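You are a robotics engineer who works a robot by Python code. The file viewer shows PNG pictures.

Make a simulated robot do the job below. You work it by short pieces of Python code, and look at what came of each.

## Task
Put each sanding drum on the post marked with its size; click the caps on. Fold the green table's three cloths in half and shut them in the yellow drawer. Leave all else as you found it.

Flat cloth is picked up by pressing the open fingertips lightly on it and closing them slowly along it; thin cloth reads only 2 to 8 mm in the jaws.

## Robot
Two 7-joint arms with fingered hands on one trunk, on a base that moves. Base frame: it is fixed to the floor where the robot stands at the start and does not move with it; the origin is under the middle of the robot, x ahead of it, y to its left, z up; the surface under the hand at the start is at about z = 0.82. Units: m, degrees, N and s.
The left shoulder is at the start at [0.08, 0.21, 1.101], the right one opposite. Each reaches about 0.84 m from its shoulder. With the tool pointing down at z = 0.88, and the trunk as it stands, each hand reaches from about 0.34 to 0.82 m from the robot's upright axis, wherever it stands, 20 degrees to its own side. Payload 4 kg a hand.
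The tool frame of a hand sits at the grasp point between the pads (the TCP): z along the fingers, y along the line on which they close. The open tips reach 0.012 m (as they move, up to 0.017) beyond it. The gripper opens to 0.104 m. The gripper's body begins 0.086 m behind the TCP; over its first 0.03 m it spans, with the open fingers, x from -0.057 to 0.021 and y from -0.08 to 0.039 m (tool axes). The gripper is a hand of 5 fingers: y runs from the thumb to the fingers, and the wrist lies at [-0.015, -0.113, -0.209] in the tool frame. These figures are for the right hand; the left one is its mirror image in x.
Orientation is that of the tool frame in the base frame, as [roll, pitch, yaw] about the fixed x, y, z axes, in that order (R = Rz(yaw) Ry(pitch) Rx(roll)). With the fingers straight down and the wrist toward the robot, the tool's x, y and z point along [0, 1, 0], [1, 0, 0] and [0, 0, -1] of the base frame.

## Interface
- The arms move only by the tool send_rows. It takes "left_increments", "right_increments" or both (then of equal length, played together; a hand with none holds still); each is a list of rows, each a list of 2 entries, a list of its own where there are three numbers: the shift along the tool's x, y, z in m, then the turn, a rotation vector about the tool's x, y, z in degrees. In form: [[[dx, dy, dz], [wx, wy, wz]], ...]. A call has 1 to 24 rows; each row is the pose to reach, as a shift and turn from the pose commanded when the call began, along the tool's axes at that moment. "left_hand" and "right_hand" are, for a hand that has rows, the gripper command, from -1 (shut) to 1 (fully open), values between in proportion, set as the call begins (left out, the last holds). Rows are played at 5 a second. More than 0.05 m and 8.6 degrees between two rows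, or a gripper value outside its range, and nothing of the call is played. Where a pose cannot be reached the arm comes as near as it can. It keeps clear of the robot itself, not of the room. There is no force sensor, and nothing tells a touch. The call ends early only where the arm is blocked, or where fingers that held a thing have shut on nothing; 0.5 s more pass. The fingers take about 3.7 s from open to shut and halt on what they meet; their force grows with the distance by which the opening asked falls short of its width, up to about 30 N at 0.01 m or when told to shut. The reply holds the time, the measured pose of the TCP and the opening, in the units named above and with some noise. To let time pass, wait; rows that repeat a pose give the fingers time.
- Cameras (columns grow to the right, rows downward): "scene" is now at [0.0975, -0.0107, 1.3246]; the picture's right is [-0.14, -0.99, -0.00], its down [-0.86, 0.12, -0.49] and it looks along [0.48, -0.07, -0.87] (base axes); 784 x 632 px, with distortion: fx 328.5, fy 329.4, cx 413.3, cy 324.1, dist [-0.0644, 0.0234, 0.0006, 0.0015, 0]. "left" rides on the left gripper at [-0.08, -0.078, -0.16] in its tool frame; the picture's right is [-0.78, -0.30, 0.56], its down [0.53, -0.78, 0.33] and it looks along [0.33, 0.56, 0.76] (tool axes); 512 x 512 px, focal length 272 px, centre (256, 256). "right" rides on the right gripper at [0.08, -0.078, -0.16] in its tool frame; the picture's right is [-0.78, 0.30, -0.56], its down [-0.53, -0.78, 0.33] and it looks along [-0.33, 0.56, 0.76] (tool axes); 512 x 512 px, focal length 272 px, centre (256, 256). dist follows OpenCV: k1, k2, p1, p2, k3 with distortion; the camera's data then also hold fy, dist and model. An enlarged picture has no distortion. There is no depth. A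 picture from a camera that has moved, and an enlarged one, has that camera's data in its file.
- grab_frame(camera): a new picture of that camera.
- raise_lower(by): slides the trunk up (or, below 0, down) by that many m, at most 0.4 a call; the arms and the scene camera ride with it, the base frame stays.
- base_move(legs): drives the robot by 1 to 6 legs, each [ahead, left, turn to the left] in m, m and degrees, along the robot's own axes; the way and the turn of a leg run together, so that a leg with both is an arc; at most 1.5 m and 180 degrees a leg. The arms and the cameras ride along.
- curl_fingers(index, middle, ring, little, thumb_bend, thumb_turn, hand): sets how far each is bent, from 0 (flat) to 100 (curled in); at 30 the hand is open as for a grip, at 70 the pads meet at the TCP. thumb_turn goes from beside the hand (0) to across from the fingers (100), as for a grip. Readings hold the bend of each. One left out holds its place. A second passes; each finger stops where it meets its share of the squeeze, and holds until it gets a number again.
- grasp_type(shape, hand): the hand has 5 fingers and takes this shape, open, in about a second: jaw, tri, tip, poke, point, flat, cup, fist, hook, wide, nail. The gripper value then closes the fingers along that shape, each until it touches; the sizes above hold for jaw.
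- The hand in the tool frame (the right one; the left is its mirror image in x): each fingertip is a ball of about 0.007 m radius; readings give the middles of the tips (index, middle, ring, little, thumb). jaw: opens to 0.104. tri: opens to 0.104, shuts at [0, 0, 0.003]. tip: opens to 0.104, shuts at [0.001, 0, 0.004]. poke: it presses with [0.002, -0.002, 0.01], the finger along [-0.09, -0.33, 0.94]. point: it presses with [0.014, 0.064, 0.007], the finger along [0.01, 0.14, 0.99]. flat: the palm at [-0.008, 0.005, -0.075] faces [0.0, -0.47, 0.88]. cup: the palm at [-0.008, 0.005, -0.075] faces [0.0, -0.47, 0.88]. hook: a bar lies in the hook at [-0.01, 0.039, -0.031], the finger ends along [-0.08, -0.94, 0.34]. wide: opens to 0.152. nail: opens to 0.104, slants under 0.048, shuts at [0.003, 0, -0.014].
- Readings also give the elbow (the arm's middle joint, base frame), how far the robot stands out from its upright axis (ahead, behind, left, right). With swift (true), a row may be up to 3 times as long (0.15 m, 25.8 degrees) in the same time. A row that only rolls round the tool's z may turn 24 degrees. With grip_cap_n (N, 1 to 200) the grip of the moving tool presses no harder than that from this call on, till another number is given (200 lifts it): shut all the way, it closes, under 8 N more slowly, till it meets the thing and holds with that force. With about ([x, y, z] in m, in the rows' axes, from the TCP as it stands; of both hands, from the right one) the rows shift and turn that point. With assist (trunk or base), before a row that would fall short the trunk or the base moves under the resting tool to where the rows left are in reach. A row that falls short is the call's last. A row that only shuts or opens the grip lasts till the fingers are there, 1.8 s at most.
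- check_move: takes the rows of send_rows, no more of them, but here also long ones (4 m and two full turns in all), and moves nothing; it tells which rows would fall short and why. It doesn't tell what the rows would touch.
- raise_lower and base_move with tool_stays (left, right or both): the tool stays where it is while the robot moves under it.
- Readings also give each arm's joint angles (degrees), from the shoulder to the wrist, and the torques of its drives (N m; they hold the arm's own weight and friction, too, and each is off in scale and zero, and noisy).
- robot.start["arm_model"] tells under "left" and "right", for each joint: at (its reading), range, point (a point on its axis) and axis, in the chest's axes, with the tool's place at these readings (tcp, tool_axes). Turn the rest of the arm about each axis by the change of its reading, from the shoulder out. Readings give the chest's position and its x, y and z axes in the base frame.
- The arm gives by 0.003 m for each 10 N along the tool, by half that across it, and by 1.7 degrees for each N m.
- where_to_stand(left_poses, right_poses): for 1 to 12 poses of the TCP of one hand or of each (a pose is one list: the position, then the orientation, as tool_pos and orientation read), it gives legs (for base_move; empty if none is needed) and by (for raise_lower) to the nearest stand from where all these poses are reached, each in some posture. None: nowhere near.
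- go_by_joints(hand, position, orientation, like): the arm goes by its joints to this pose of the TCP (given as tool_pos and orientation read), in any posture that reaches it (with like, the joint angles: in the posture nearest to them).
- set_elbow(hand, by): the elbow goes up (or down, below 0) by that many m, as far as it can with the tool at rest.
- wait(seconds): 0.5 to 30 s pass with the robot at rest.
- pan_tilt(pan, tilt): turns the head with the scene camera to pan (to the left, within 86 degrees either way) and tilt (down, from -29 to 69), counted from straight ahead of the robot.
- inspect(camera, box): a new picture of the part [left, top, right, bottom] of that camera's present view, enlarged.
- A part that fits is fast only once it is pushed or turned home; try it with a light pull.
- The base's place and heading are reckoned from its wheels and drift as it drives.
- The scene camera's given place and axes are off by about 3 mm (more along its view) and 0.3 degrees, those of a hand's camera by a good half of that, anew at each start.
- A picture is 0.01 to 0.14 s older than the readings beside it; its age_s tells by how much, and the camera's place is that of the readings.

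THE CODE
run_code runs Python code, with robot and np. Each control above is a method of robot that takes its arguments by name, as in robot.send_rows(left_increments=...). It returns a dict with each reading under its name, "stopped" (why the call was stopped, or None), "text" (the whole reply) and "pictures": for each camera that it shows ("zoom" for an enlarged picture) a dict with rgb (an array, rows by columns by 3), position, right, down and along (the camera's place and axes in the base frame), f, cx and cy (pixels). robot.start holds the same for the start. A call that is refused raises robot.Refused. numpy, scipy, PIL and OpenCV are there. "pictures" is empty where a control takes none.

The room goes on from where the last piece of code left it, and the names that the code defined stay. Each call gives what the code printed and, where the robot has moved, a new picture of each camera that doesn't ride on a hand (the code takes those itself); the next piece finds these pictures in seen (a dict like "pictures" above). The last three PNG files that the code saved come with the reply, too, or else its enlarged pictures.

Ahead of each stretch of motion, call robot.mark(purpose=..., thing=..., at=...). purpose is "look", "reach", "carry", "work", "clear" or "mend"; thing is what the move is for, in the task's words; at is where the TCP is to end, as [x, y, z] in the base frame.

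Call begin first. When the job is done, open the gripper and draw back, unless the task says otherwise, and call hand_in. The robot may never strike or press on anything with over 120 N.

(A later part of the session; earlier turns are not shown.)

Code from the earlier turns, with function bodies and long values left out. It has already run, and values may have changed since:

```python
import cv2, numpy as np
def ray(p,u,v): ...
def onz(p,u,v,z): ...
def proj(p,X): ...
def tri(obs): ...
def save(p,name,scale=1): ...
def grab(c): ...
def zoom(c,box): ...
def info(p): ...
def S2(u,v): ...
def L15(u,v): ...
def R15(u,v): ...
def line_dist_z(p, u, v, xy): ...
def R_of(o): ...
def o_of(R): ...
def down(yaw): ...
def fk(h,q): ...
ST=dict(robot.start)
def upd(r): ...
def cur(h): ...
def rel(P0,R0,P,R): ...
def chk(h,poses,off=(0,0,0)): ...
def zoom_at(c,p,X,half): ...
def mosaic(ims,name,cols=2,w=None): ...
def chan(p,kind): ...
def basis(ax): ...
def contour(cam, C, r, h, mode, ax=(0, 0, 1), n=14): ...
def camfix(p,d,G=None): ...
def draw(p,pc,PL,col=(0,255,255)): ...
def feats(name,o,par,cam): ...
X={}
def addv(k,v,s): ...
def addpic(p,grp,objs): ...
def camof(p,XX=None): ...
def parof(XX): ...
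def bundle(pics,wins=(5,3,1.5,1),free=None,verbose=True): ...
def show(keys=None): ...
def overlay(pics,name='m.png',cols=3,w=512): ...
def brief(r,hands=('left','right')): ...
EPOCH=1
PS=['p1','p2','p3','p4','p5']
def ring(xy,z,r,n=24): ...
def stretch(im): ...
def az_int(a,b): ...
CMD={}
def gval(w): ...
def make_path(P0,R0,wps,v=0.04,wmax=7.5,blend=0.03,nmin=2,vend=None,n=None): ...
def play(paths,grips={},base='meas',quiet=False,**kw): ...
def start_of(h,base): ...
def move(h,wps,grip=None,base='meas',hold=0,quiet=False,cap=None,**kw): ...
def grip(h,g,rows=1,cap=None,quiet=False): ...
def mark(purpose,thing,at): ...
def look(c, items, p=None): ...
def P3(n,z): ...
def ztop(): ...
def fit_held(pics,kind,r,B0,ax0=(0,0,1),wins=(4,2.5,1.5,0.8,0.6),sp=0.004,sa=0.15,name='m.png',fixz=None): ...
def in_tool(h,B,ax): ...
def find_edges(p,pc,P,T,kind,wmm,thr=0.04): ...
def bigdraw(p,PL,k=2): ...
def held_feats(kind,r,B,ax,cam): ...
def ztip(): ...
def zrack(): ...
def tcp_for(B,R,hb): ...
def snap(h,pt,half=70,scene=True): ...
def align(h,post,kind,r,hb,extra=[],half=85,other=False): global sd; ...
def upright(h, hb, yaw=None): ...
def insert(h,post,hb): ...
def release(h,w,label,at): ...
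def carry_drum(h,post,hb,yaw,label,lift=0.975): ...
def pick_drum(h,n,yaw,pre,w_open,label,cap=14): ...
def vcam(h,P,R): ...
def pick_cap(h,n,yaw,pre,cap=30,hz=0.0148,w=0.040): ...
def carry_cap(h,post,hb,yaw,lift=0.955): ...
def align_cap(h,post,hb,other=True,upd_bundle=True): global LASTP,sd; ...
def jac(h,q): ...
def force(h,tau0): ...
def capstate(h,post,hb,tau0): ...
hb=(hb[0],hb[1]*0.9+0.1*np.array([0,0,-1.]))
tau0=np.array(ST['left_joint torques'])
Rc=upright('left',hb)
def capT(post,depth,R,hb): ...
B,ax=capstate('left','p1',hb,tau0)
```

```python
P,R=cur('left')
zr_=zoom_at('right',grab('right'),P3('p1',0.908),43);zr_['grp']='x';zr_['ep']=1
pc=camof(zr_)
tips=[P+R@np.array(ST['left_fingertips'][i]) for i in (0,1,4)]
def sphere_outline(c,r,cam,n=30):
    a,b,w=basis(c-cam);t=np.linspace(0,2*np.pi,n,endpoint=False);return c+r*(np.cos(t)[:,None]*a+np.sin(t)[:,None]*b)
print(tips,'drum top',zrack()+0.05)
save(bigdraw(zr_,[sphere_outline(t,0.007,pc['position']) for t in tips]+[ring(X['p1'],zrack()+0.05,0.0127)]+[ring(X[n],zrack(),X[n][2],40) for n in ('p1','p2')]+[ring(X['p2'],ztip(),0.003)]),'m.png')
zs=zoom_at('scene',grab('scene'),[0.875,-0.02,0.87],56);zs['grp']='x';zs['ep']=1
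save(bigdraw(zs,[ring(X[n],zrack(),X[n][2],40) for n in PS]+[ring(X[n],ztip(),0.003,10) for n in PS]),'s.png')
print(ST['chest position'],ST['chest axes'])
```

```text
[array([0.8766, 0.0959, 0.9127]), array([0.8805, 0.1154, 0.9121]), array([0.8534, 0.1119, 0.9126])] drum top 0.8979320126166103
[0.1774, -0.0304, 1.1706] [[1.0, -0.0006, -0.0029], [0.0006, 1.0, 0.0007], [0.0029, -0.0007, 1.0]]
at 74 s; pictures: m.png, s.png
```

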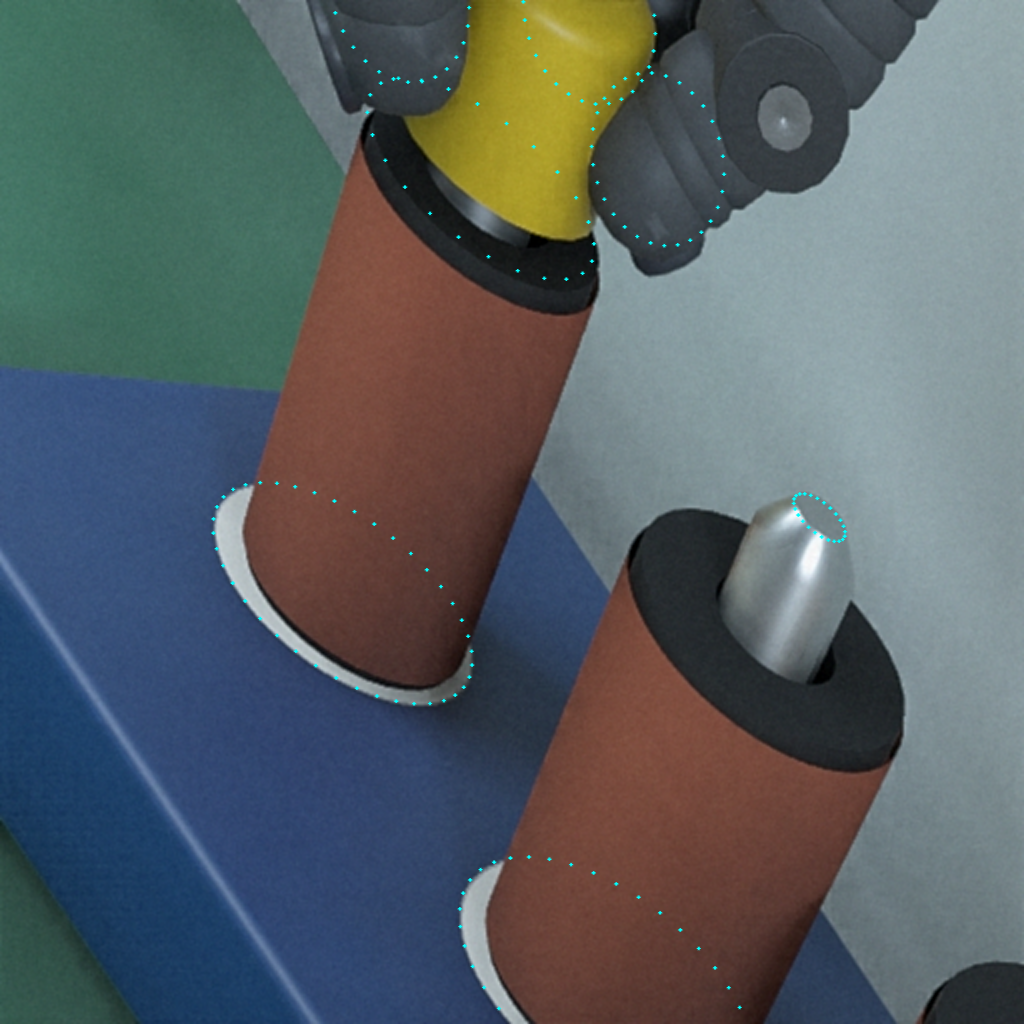

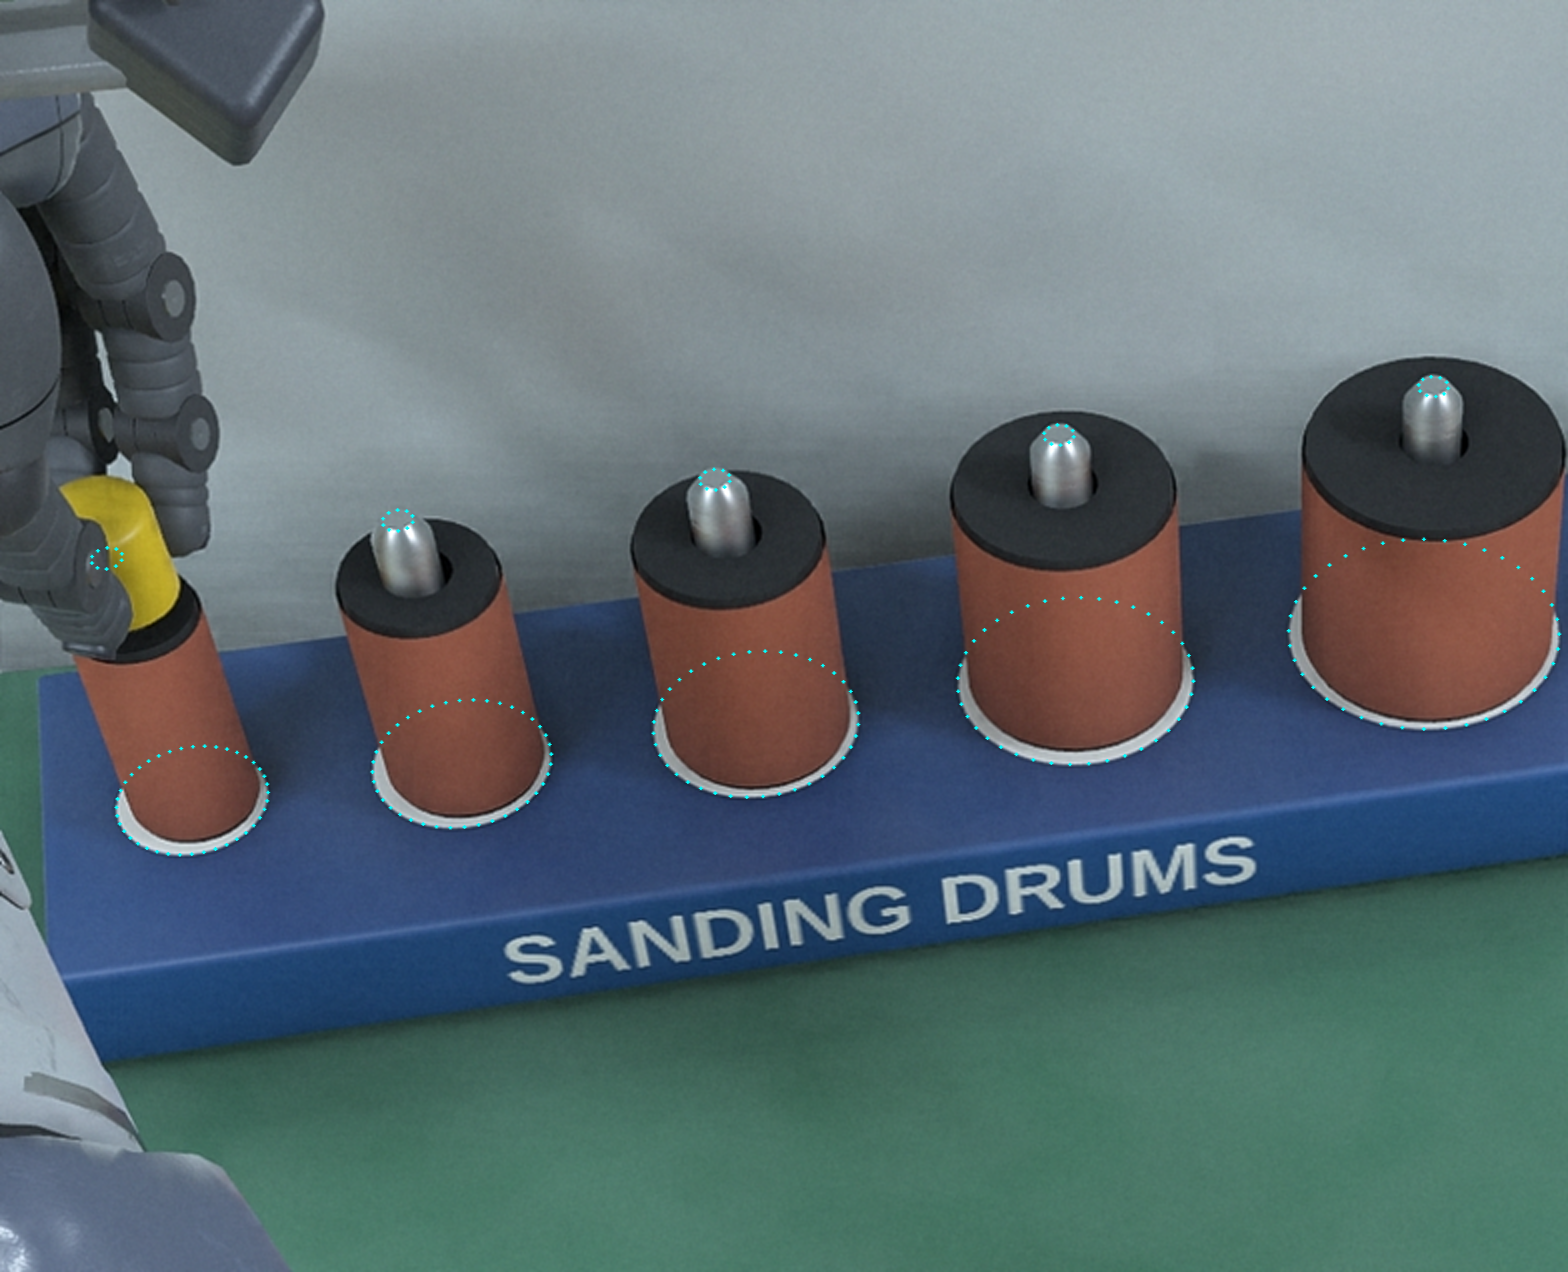

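```python
hb=in_tool('left',B,ax)
mark('work','yellow cap',capT('p1',0.012,Rc,hb))
r=move('left',[(CMD['left'][0]+[0,0,0.0125],Rc)],base='cmd',n=3)
tau0=np.array(ST['left_joint torques'])
hb=align_cap('left','p1',hb,upd_bundle=False);print(hb,ST['left_fingertips'])
```

```text
t 74.9 stopped None
  left [0.8665, 0.1096, 0.9275] [176.9, 1.4, 82.0] w 0.0107 elb [0.48, 0.039, 1.032] q [-28.5, 64.7, 53.0, 62.9, -29.5, -71.3, -27.2]
held: bottom [0.868  0.1062 0.9143] tilt deg [1.0729 3.1092] n 121 inl 94 sd [0.1651 0.1186 0.1019 0.7893 0.6217]
held: bottom [0.868  0.1062 0.9143] tilt deg [1.0693 3.2391] n 119 inl 95 sd [0.1184 0.0829 0.0693 0.6008 0.4539]
predicted [0.8686 0.1076 0.914 ] post [0.8682 0.1092] err mm [-0.1446 -3.0291] gap 4.384196827519782 zt [0.8197]
(array([-0.0028,  0.0013,  0.0133]), array([ 0.0341,  0.0646, -0.9973])) [[-0.0138, 0.0104, 0.0033], [0.0056, 0.0131, 0.0032], [0.0242, -0.0042, -0.0656], [0.0371, -0.0061, -0.0695], [-0.0015, -0.0132, 0.0016]]
at 75 s; pictures: scene, m.png
```

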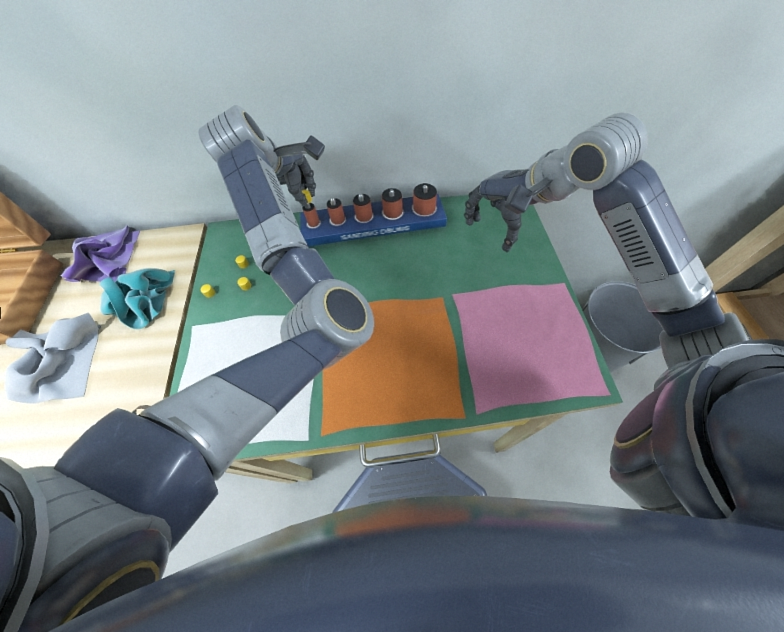

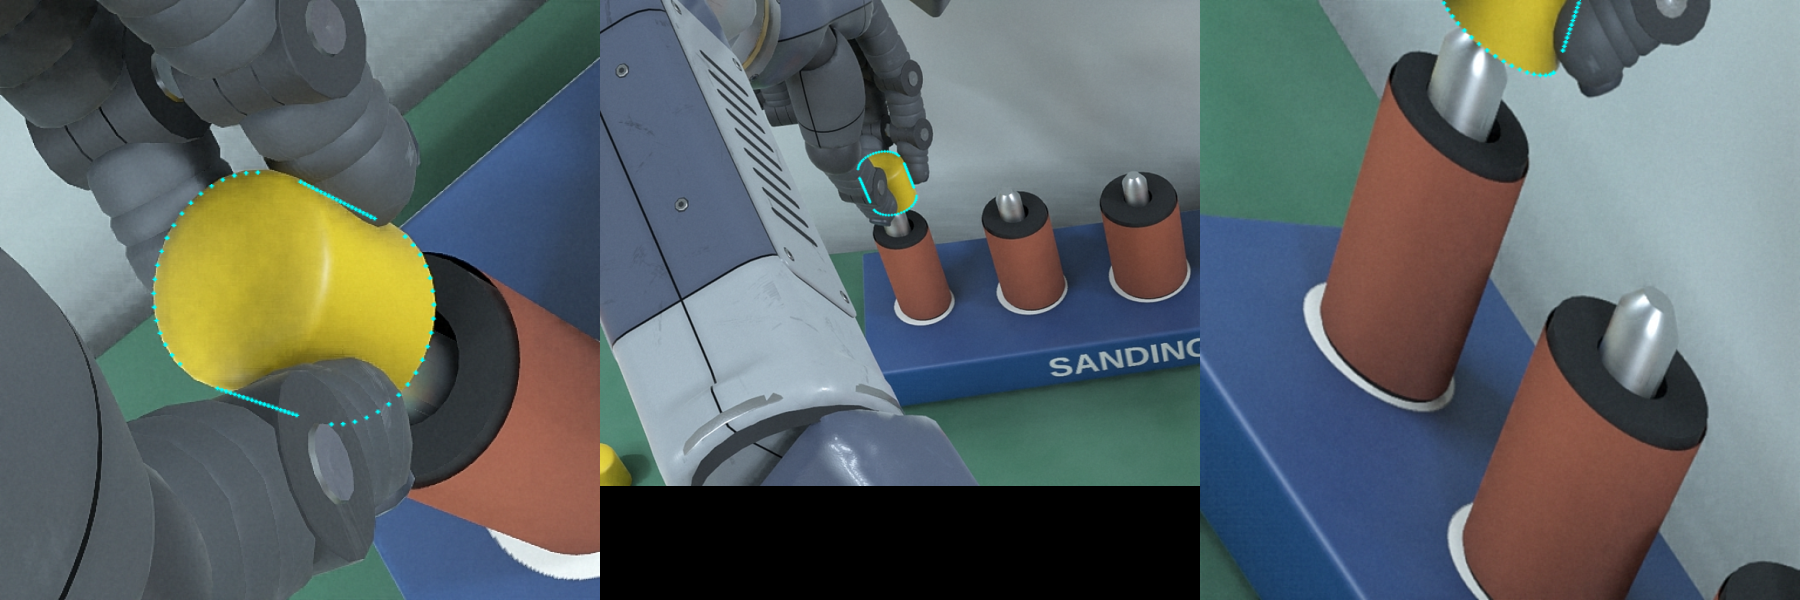

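```python
Rc=upright('left',hb)
r=move('left',[(capT('p1',-0.001,Rc,hb),Rc),(capT('p1',0.021,Rc,hb),Rc)],v=0.005,wmax=1.5,blend=0.001)
B,ax=capstate('left','p1',hb,tau0)
```

```text
t 77.1 stopped None
  left [0.8667, 0.1102, 0.9086] [175.9, -1.4, 82.1] w 0.0125 elb [0.471, 0.04, 1.018] q [-29.4, 61.5, 52.2, 63.0, -29.3, -67.4, -26.9]
  cmd-meas mm [-0.3024  1.681  -6.3455] F [-1.9  2.6 -8.4] pred depth 14.616303335405313 tips [[-0.0093, 0.013, 0.0037], [0.0107, 0.01, 0.001], [0.0053, -0.011, 0.0013]]
held: bottom [0.8687 0.1094 0.8977] tilt deg [0.5274 0.1154] n 150 inl 124 sd [0.1028 0.0593 0.0881 0.6055 0.357 ]
  seen depth 12.191869194651318 off [0.507  0.1429] in tool [-0.0008  0.0013  0.011 ]
at 77 s; pictures: scene, m.png
```

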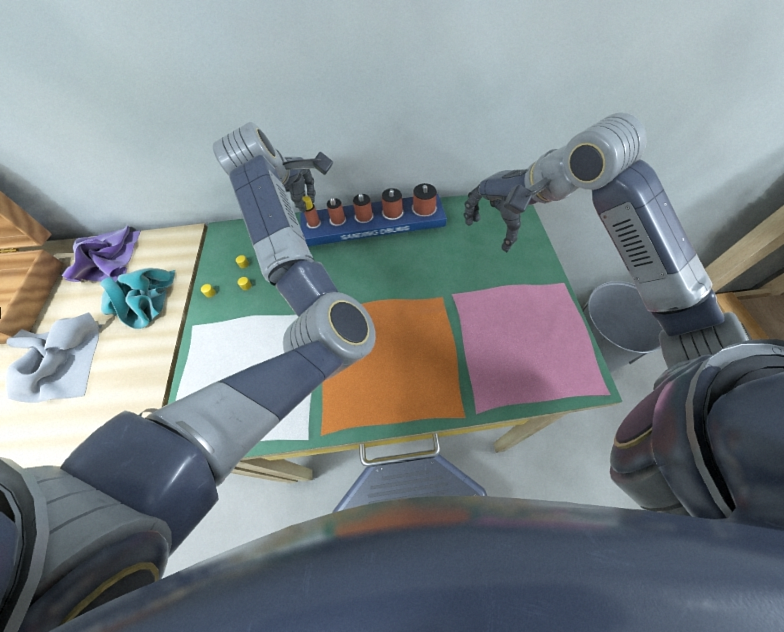

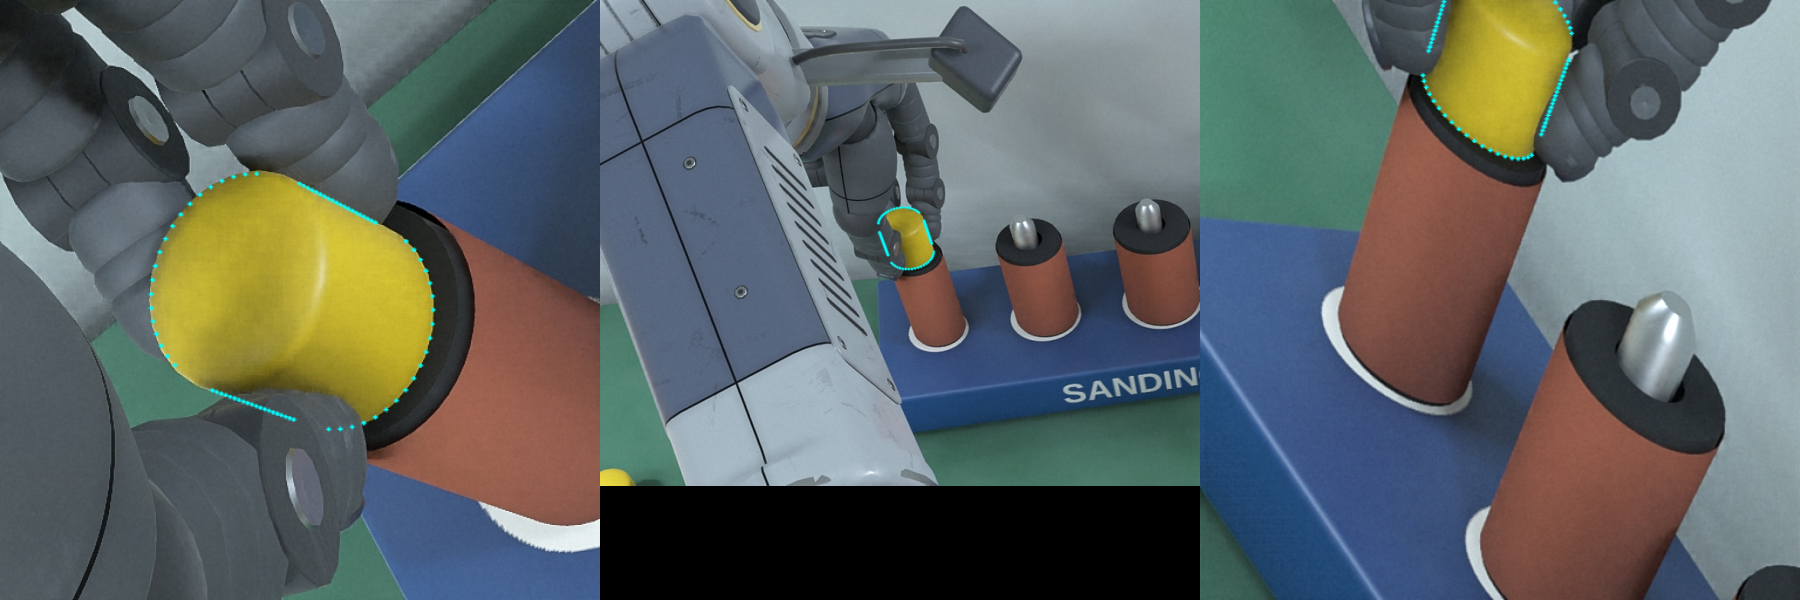

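```python
hb=in_tool('left',B,ax);P,R=cur('left')
r=move('left',[(P+[0,0.0005,0.0032],CMD['left'][1])],base='cmd',n=3)
B,ax=capstate('left','p1',hb,tau0)
```

```text
t 78.2 stopped None
  left [0.867, 0.1134, 0.9094] [176.5, -1.6, 82.3] w 0.0101 elb [0.472, 0.04, 1.019] q [-29.3, 61.8, 51.9, 63.2, -29.9, -68.2, -26.8]
  cmd-meas mm [-0.3 -2.7  2.4] F [-5.  -2.5  3.6] pred depth 11.414877064169882 tips [[-0.0102, 0.0154, 0.0042], [0.0099, 0.0068, 0.0014], [0.0038, -0.0118, 0.001]]
held: bottom [0.8684 0.1093 0.898 ] tilt deg [ 1.0074 -0.3234] n 157 inl 111 sd [0.1205 0.0977 0.0924 0.6957 0.5055]
  seen depth 11.917067834744778 off [0.2468 0.0621] in tool [-0.0042  0.0013  0.0114]
at 78 s; pictures: scene, m.png
```

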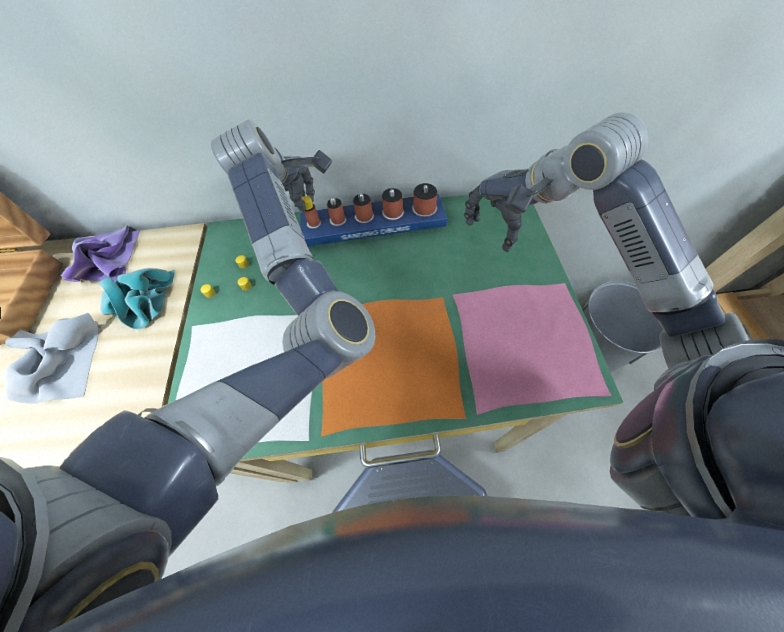

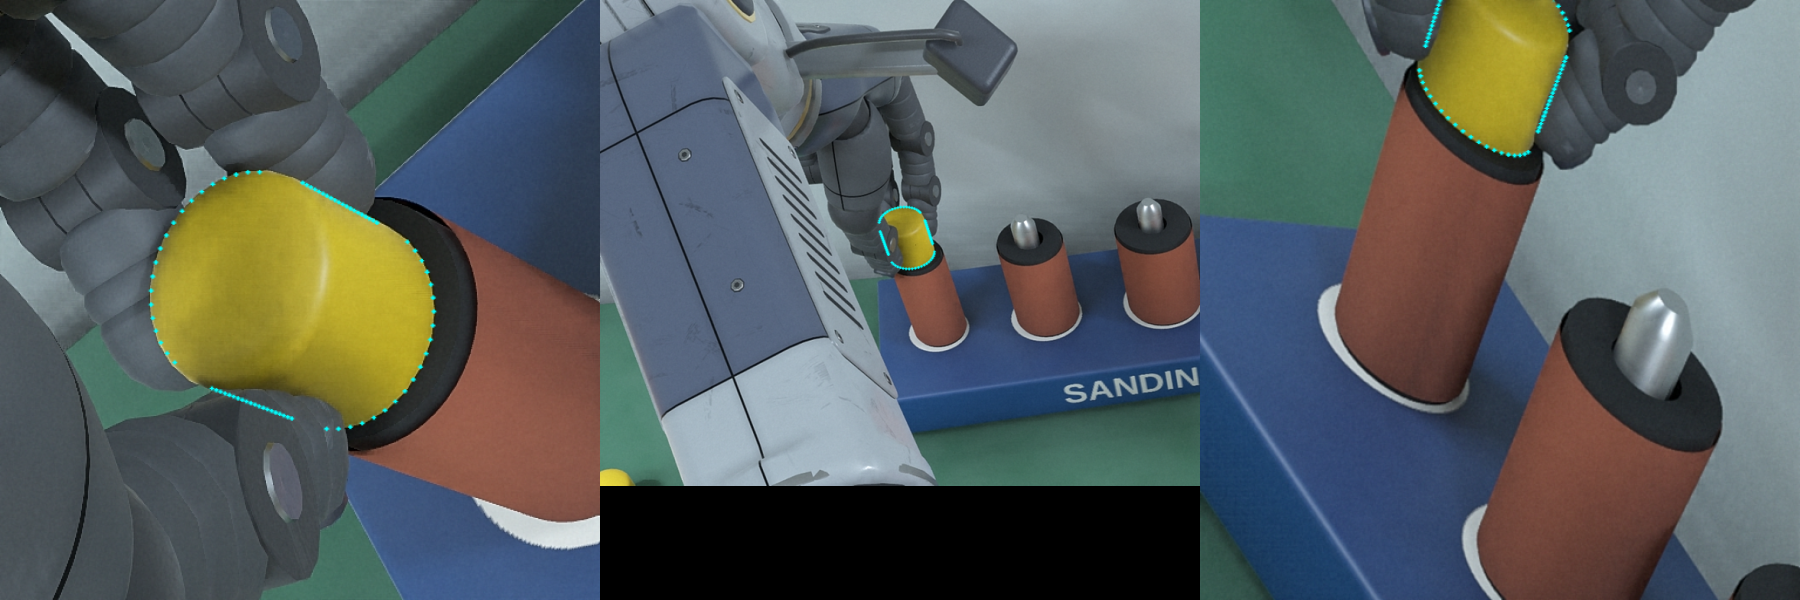

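```python
def cap_seen(post,cams=('scene','right')):
    pics=[]
    for c in cams:
        z=zoom_at(c,grab(c),P3(post,0.908),53 if c=='scene' else 43);z['grp']='x';z['ep']=EPOCH;pics.append(z)
    B,ax=fit_held(pics,'c',0,P3(post,ztip()-0.0115),sp=0.003,sa=0.05,wins=(2,1,0.6),name='c.png')
    print(post,'depth',(ztip()-B[2])*1e3,'off',(B[:2]-X[post][:2])*1e3)
release('left',0.040,'yellow cap',cur('left')[0]+[0,0,0.04])
P0,R0_=cur('left')
HB=pick_cap('left','c4',94,[(P0+[0,0,0.04],R0_),([0.805,0.245,0.94],down(92))],hz=0.018);print(HB)
cap_seen('p1')
```

```text
t 82.1 stopped None
  left [0.7936, 0.275, 0.8379] [179.8, 0.1, 93.9] w 0.0411 elb [0.462, 0.084, 0.976] q [-20.4, 51.4, 62.2, 75.2, -22.4, -71.1, -37.9]
t 84.0 stopped None
  left [0.7935, 0.2745, 0.8377] [179.8, 0.1, 93.9] w 0.013 elb [0.462, 0.084, 0.976] q [-20.5, 51.4, 62.2, 75.2, -22.4, -71.0, -37.8]
  tips [[-0.01, 0.0128, 0.0041], [0.0082, 0.0127, 0.0043], [0.0252, -0.0077, -0.0601], [0.0357, -0.0084, -0.0664], [-0.0003, -0.0155, 0.0028]] [66.0, 66.0, 98.0, 100.0, 64.0, 100.0]
held: bottom [0.7948 0.274  0.8185] tilt deg [1.635  3.3259] n 104 inl 100 sd [0.1531 0.1062 0.1552 0.6901 0.5658]
[0.7931 0.2744 0.8197]
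(array([-0.0006,  0.0012,  0.0192]), array([-0.0017,  0.0035, -1.    ]))
held: bottom [0.8684 0.1095 0.8979] tilt deg [-0.2267 -0.02  ] n 133 inl 133 sd [0.0878 0.0687 0.0583 0.4477 0.3817]
p1 depth 12.022230259849165 off [0.1893 0.2103]
at 84 s; pictures: scene, g.png, c.png
```

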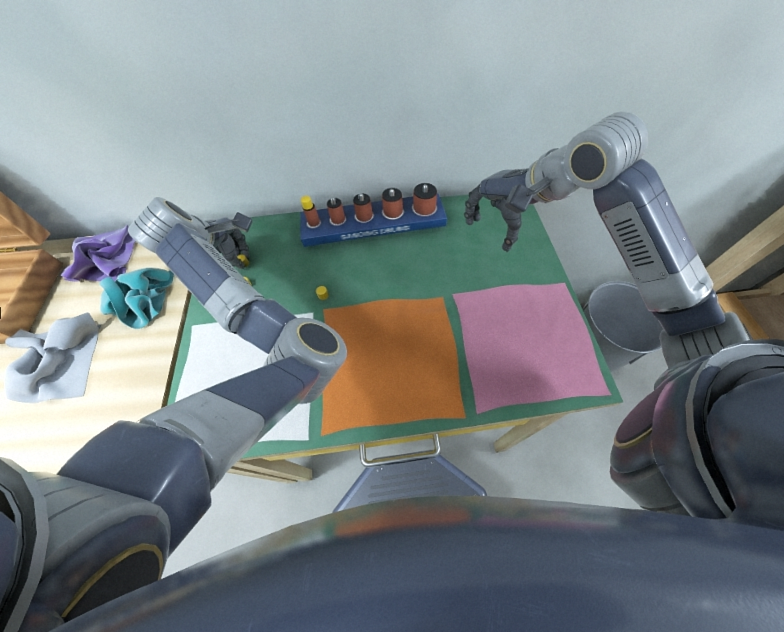

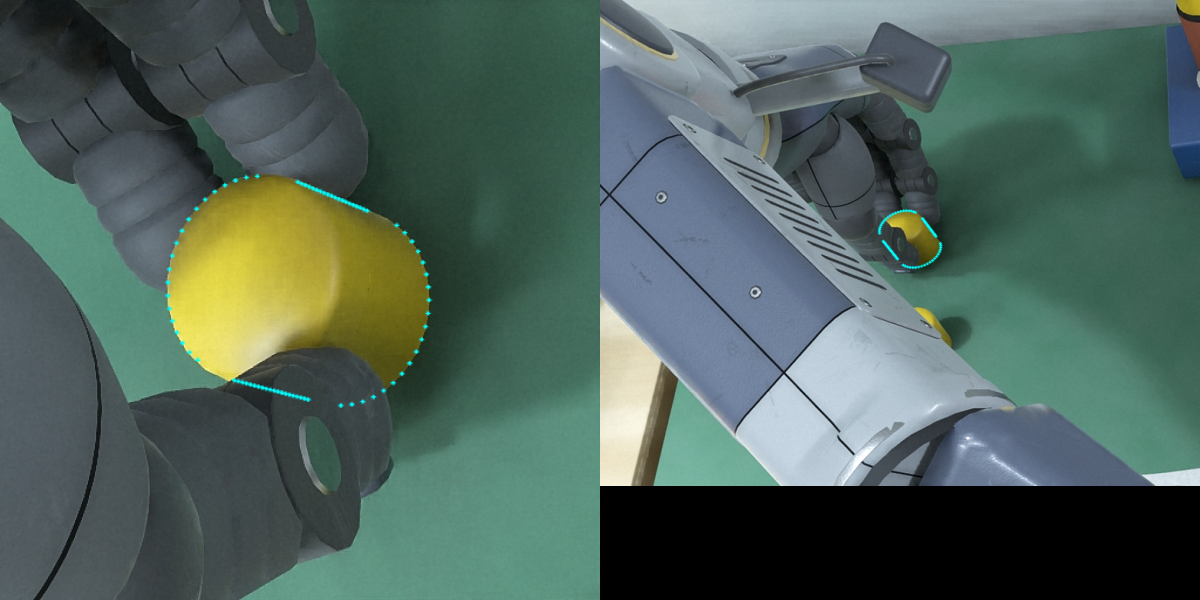

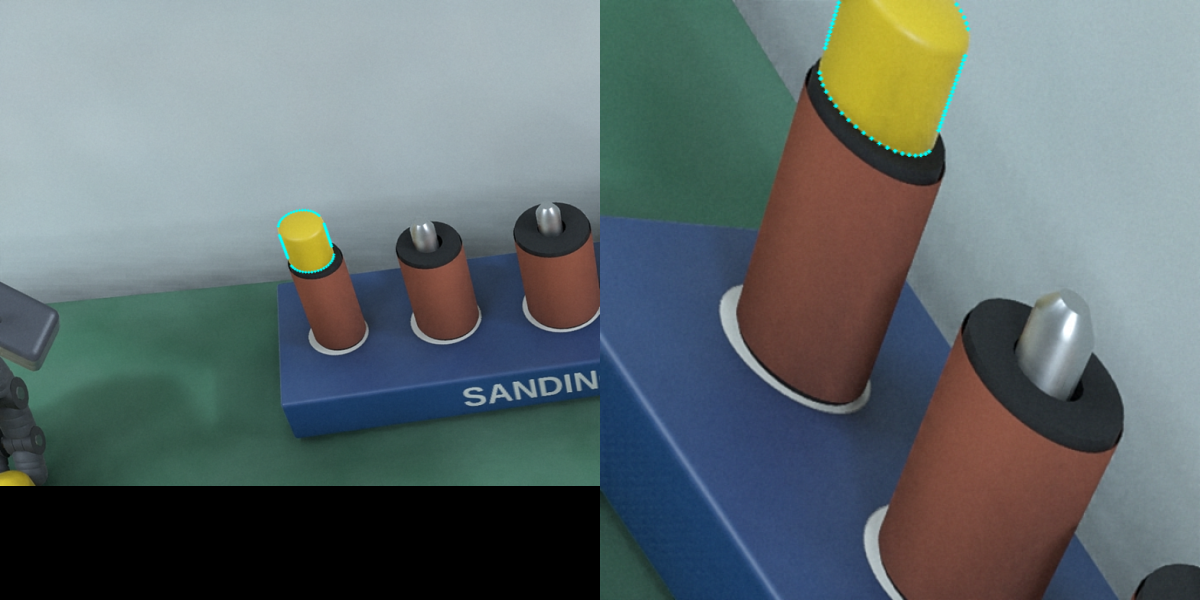

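```python
r=carry_cap('left','p2',HB,79,lift=0.962)
tau0=np.array(ST['left_joint torques'])
hb=align_cap('left','p2',HB);print(hb,HB);print(ST['left_fingertips'])
```

```text
t 86.7 stopped None
  left [0.871, 0.0533, 0.9334] [-179.8, -0.1, 79.4] w 0.0109 elb [0.482, 0.029, 1.046] q [-30.5, 68.0, 48.8, 54.9, -34.2, -71.7, -20.3]
held: bottom [0.8713 0.0494 0.9162] tilt deg [-2.1608  9.0096] n 160 inl 113 sd [0.1385 0.1097 0.0931 0.6703 0.5875]
held: bottom [0.8713 0.0494 0.9162] tilt deg [-2.0231  9.0268] n 160 inl 117 sd [0.096  0.0755 0.0651 0.4667 0.3916]
predicted [0.8721 0.0526 0.9142] post [0.8711 0.0531] err mm [ 0.1635 -3.7657] gap 6.235511100192714 zt [0.8198]
(array([-0.0038,  0.0011,  0.0172]), array([ 0.1482, -0.0663, -0.9867])) (array([-0.0006,  0.0012,  0.0192]), array([-0.0017,  0.0035, -1.    ]))
[[-0.01, 0.0128, 0.0041], [0.0068, 0.0132, 0.0036], [0.0254, -0.0045, -0.0659], [0.0372, -0.0066, -0.0712], [-0.0008, -0.0149, 0.0032]]
at 87 s; pictures: scene, m.png
```

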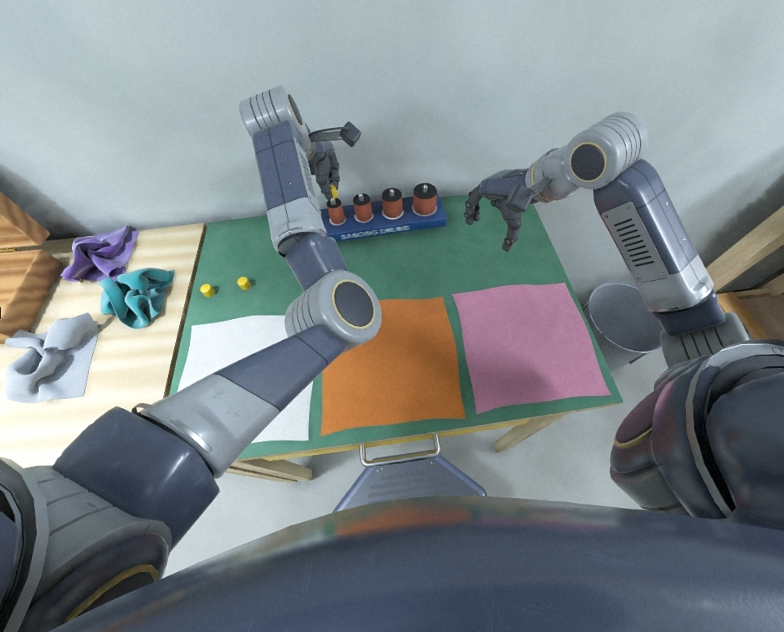

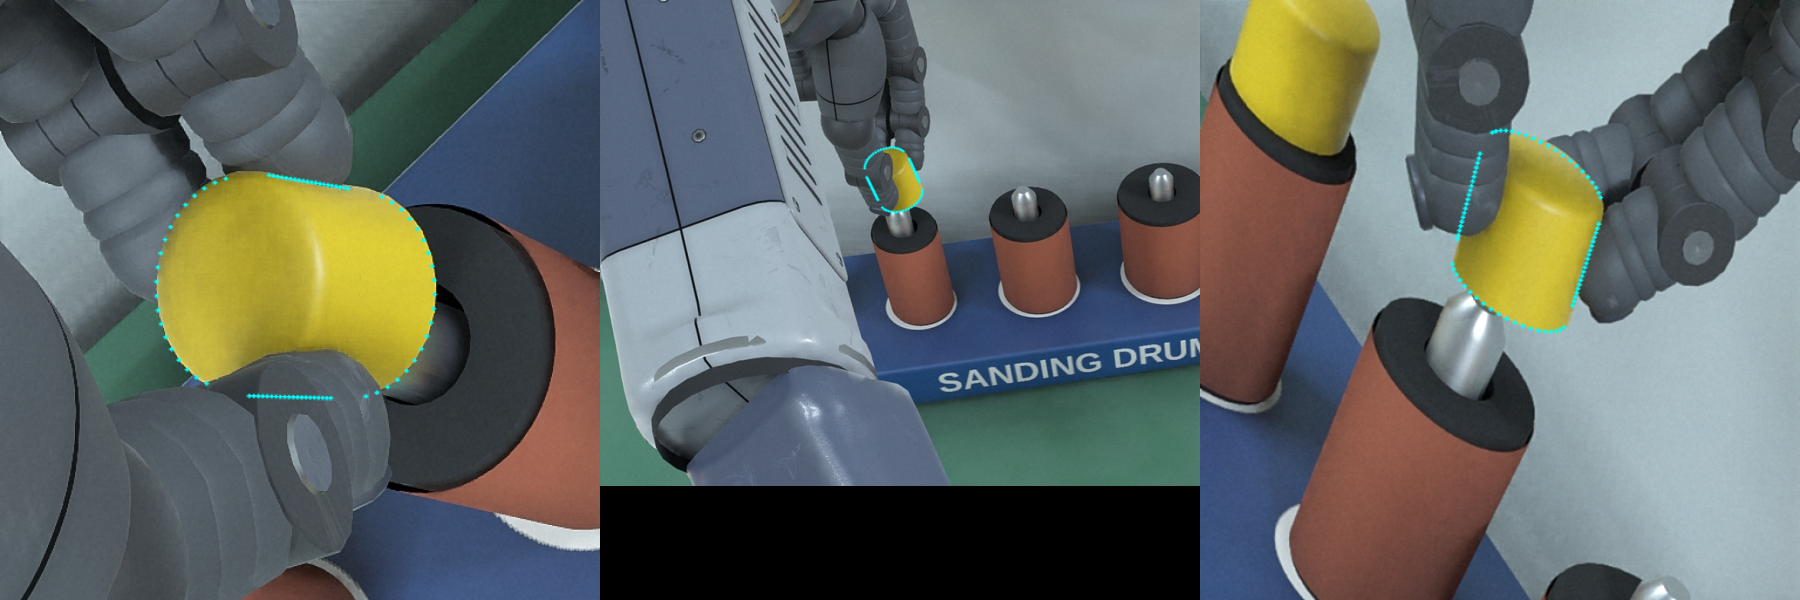

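```python
Rc=upright('left',hb)
mark('work','yellow cap',capT('p2',0.012,Rc,hb))
r=move('left',[(capT('p2',-0.002,Rc,hb),Rc),(capT('p2',0.021,Rc,hb),Rc)],v=0.005,wmax=2.5,blend=0.001)
B,ax=capstate('left','p2',hb,tau0)
```

```text
t 89.4 stopped None
  left [0.8731, 0.0578, 0.9127] [-176.9, -8.6, 79.1] w 0.0114 elb [0.481, 0.031, 1.043] q [-30.4, 67.5, 45.6, 49.1, -41.7, -68.9, -16.9]
  cmd-meas mm [-1.6563 -3.444  -6.1358] F [-1.  -4.1 -8.8] pred depth 14.866278845334868 tips [[-0.0051, 0.0137, 0.0034], [0.0078, 0.0062, 0.0009], [-0.0008, -0.0149, 0.0032]]
held: bottom [0.8713 0.053  0.8981] tilt deg [-0.6291 -0.376 ] n 156 inl 102 sd [0.1296 0.0823 0.0853 0.5245 0.5154]
  seen depth 11.834785179516194 off [ 0.1251 -0.148 ] in tool [-0.0072 -0.0002  0.0137]
at 89 s; pictures: scene, m.png
```

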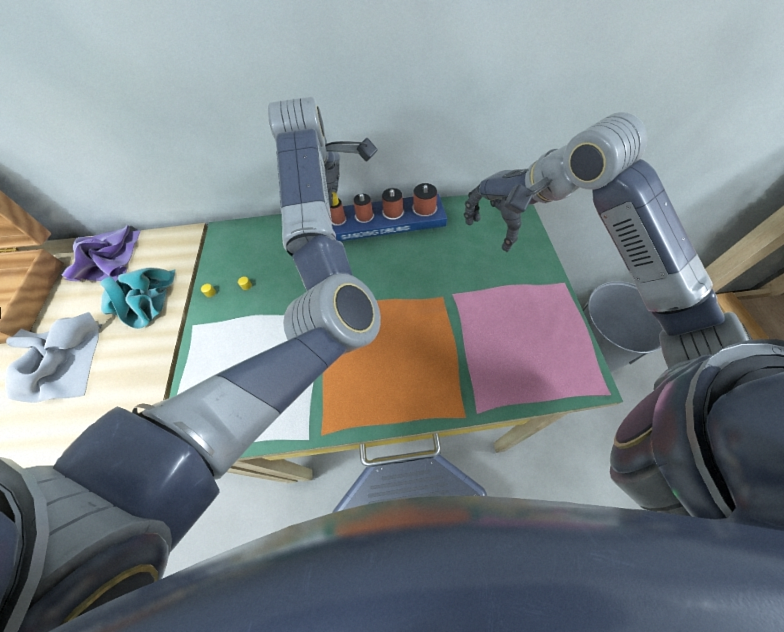

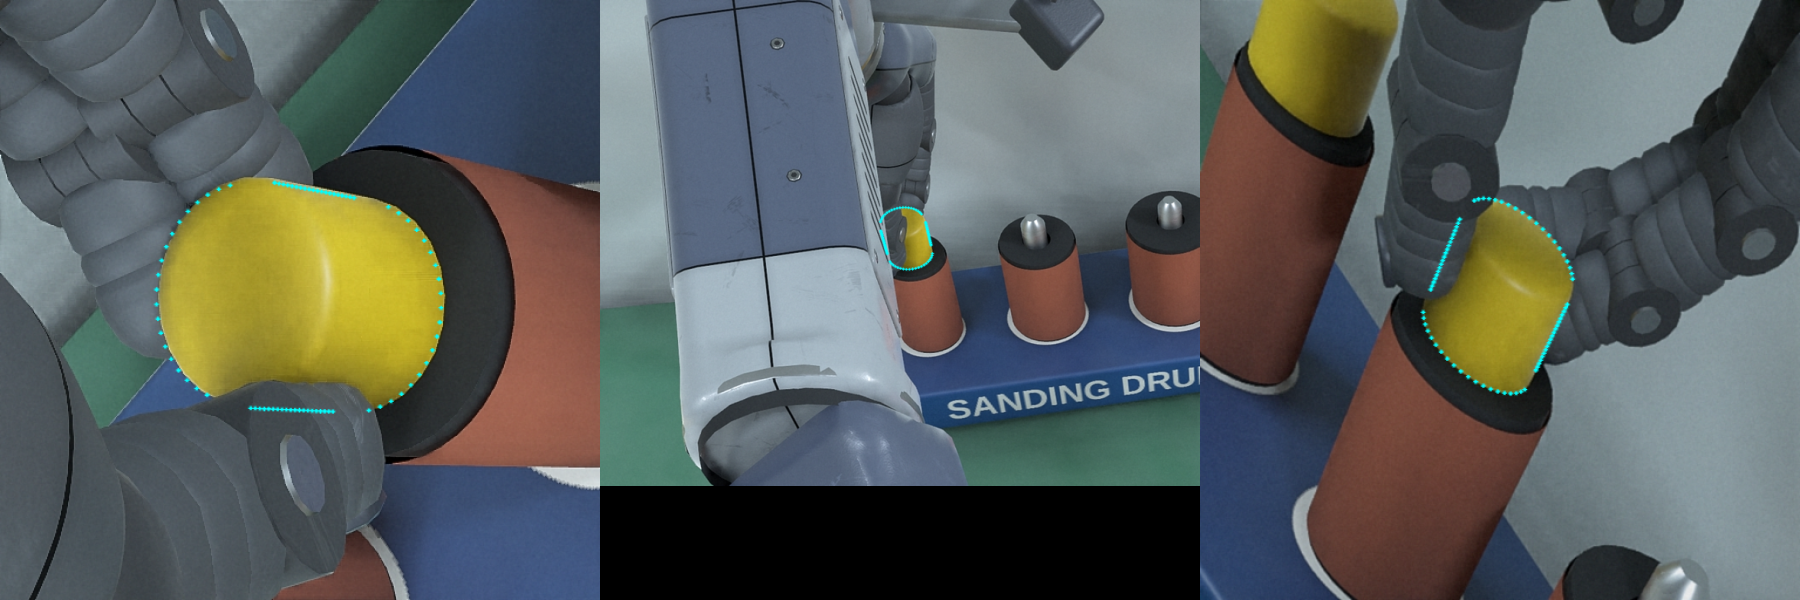

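```python
hb=in_tool('left',B,ax);P,R=cur('left')
r=move('left',[(P+[0,-0.001,0.003],CMD['left'][1])],base='cmd',n=3,cap=16)
B,ax=capstate('left','p2',hb,tau0)
```

```text
t 90.4 stopped None
  left [0.8719, 0.059, 0.9145] [-176.4, -8.5, 79.2] w 0.0109 elb [0.482, 0.03, 1.044] q [-30.3, 67.7, 45.5, 49.4, -41.7, -69.8, -17.0]
  cmd-meas mm [ 1.2 -2.2  1.2] F [ 2.2 -2.8  1.4] pred depth 10.017610968366952 tips [[-0.0098, 0.0145, 0.0036], [0.0087, 0.004, -0.0006], [0.0007, -0.0142, 0.0018]]
held: bottom [0.8714 0.0532 0.8981] tilt deg [-0.4633 -0.1176] n 171 inl 164 sd [0.0817 0.0637 0.0682 0.4753 0.3603]
  seen depth 11.910850013781005 off [0.289  0.0736] in tool [-0.0081  0.0016  0.0153]
at 90 s; pictures: scene, m.png
```

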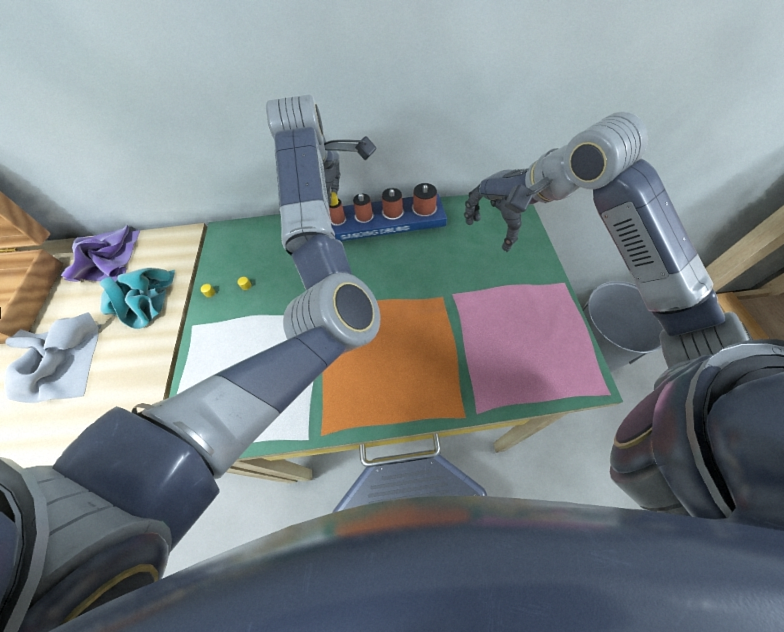

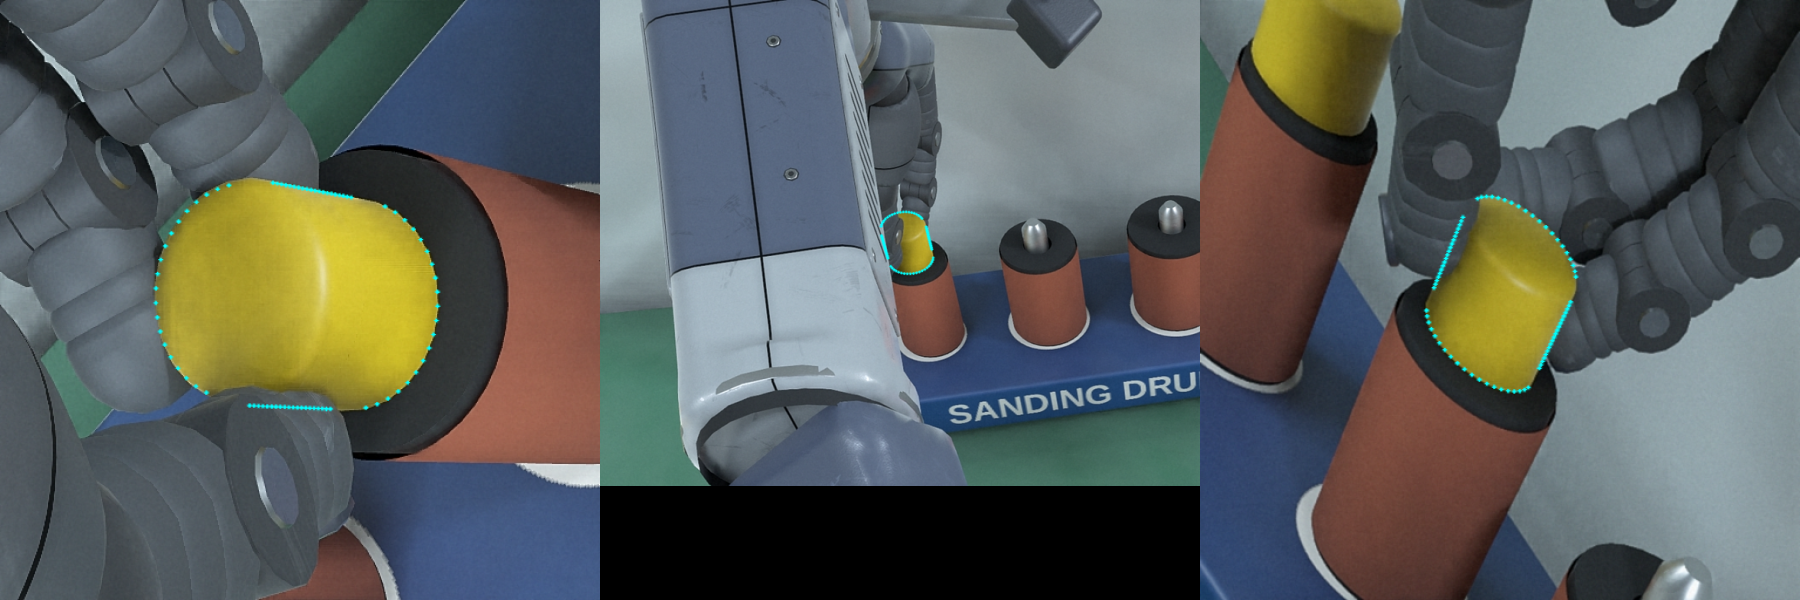

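```python
def pick_cap(h,n,yaw,pre,cap=14,hz=0.0172,w=0.040):
    R=down(yaw);T=P3(n,X['zt'][0]+hz)-R@np.array([0.0005 if h=='left' else -0.0005,0.0003,0])
    mark('reach','yellow cap',T)
    move(h,pre+[(T+[0,0,0.05],R),(T,R)],grip=gval(w),blend=0.025)
    r=grip(h,-1,cap=cap)
    p,zz=snap(h,P3(n,0.83),45)
    B,ax=fit_held(zz,'c',0,P3(n,X['zt'][0]),fixz=0.0003,name='g.png',wins=(2.5,1.5,0.8,0.6),sa=0.03);print(P3(n,X['zt'][0]))
    return in_tool(h,B,np.array([0,0,1.]))
release('left',0.040,'yellow cap',cur('left')[0]+[0,0,0.04])
P0,R0_=cur('left')
HB=pick_cap('left','c2',94,[(P0+[0,0,0.042],R0_),([0.76,0.222,0.945],down(91))]);print(HB)
cap_seen('p2')
assert 0.008<ST['left_grip_width']<0.022 and np.abs(HB[0][:2]).max()<0.004
r=carry_cap('left','p3',HB,74,lift=0.962)
tau0=np.array(ST['left_joint torques'])
hb=align_cap('left','p3',HB);print(hb,HB);print(ST['left_fingertips'])
```

```text
t 94.7 stopped None
  left [0.7293, 0.2621, 0.8363] [-179.9, 0.2, 93.8] w 0.0411 elb [0.419, 0.062, 0.95] q [-30.4, 43.7, 68.2, 91.5, -18.0, -77.4, -39.8]
t 96.6 stopped None
  left [0.7294, 0.2619, 0.8367] [-180.0, 0.1, 93.8] w 0.0117 elb [0.419, 0.062, 0.95] q [-30.4, 43.7, 68.1, 91.5, -18.0, -77.4, -39.8]
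  tips [[-0.009, 0.0113, 0.0045], [0.0083, 0.0119, 0.0038], [0.0246, -0.0069, -0.0609], [0.0357, -0.0079, -0.0659], [0.0006, -0.0174, 0.0026]] [66.0, 66.0, 98.0, 99.0, 63.0, 100.0]
held: bottom [0.7286 0.2633 0.8188] tilt deg [3.335  1.9813] n 106 inl 91 sd [0.1741 0.1152 0.1773 0.8028 0.6791]
[0.7303 0.262  0.8198]
(array([ 0.0015, -0.0008,  0.0179]), array([-0.0017, -0.    , -1.    ]))
held: bottom [0.8712 0.0533 0.8981] tilt deg [-0.103  -0.0806] n 158 inl 156 sd [0.106  0.0647 0.0565 0.4782 0.3697]
p2 depth 11.92610916933079 off [0.0828 0.124 ]
t 99.7 stopped None
  left [0.8762, -0.0109, 0.9325] [179.9, 0.2, 74.3] w 0.0099 elb [0.479, 0.016, 1.059] q [-33.0, 70.5, 48.1, 47.2, -35.1, -68.0, -17.7]
held: bottom [ 0.8741 -0.0094  0.9156] tilt deg [0.8338 0.0449] n 150 inl 115 sd [0.1566 0.1066 0.0966 0.7477 0.5048]
held: bottom [ 0.8741 -0.0094  0.9156] tilt deg [1.0135 0.1102] n 150 inl 115 sd [0.1112 0.0874 0.0674 0.564  0.4003]
predicted [ 0.8759 -0.0093  0.9146] post [ 0.8743 -0.009 ] err mm [-0.2298 -0.3668] gap 5.605417937105894 zt [0.8198]
(array([ 0.001 , -0.0025,  0.0169]), array([ 0.0031,  0.0183, -0.9998])) (array([ 0.0015, -0.0008,  0.0179]), array([-0.0017, -0.    , -1.    ]))
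[[-0.0094, 0.0105, 0.0051], [0.0091, 0.0111, 0.004], [0.0245, -0.0047, -0.0647], [0.0369, -0.0055, -0.07], [-0.0006, -0.0184, 0.0032]]
at 100 s; pictures: scene, g.png, c.png, m.png
```

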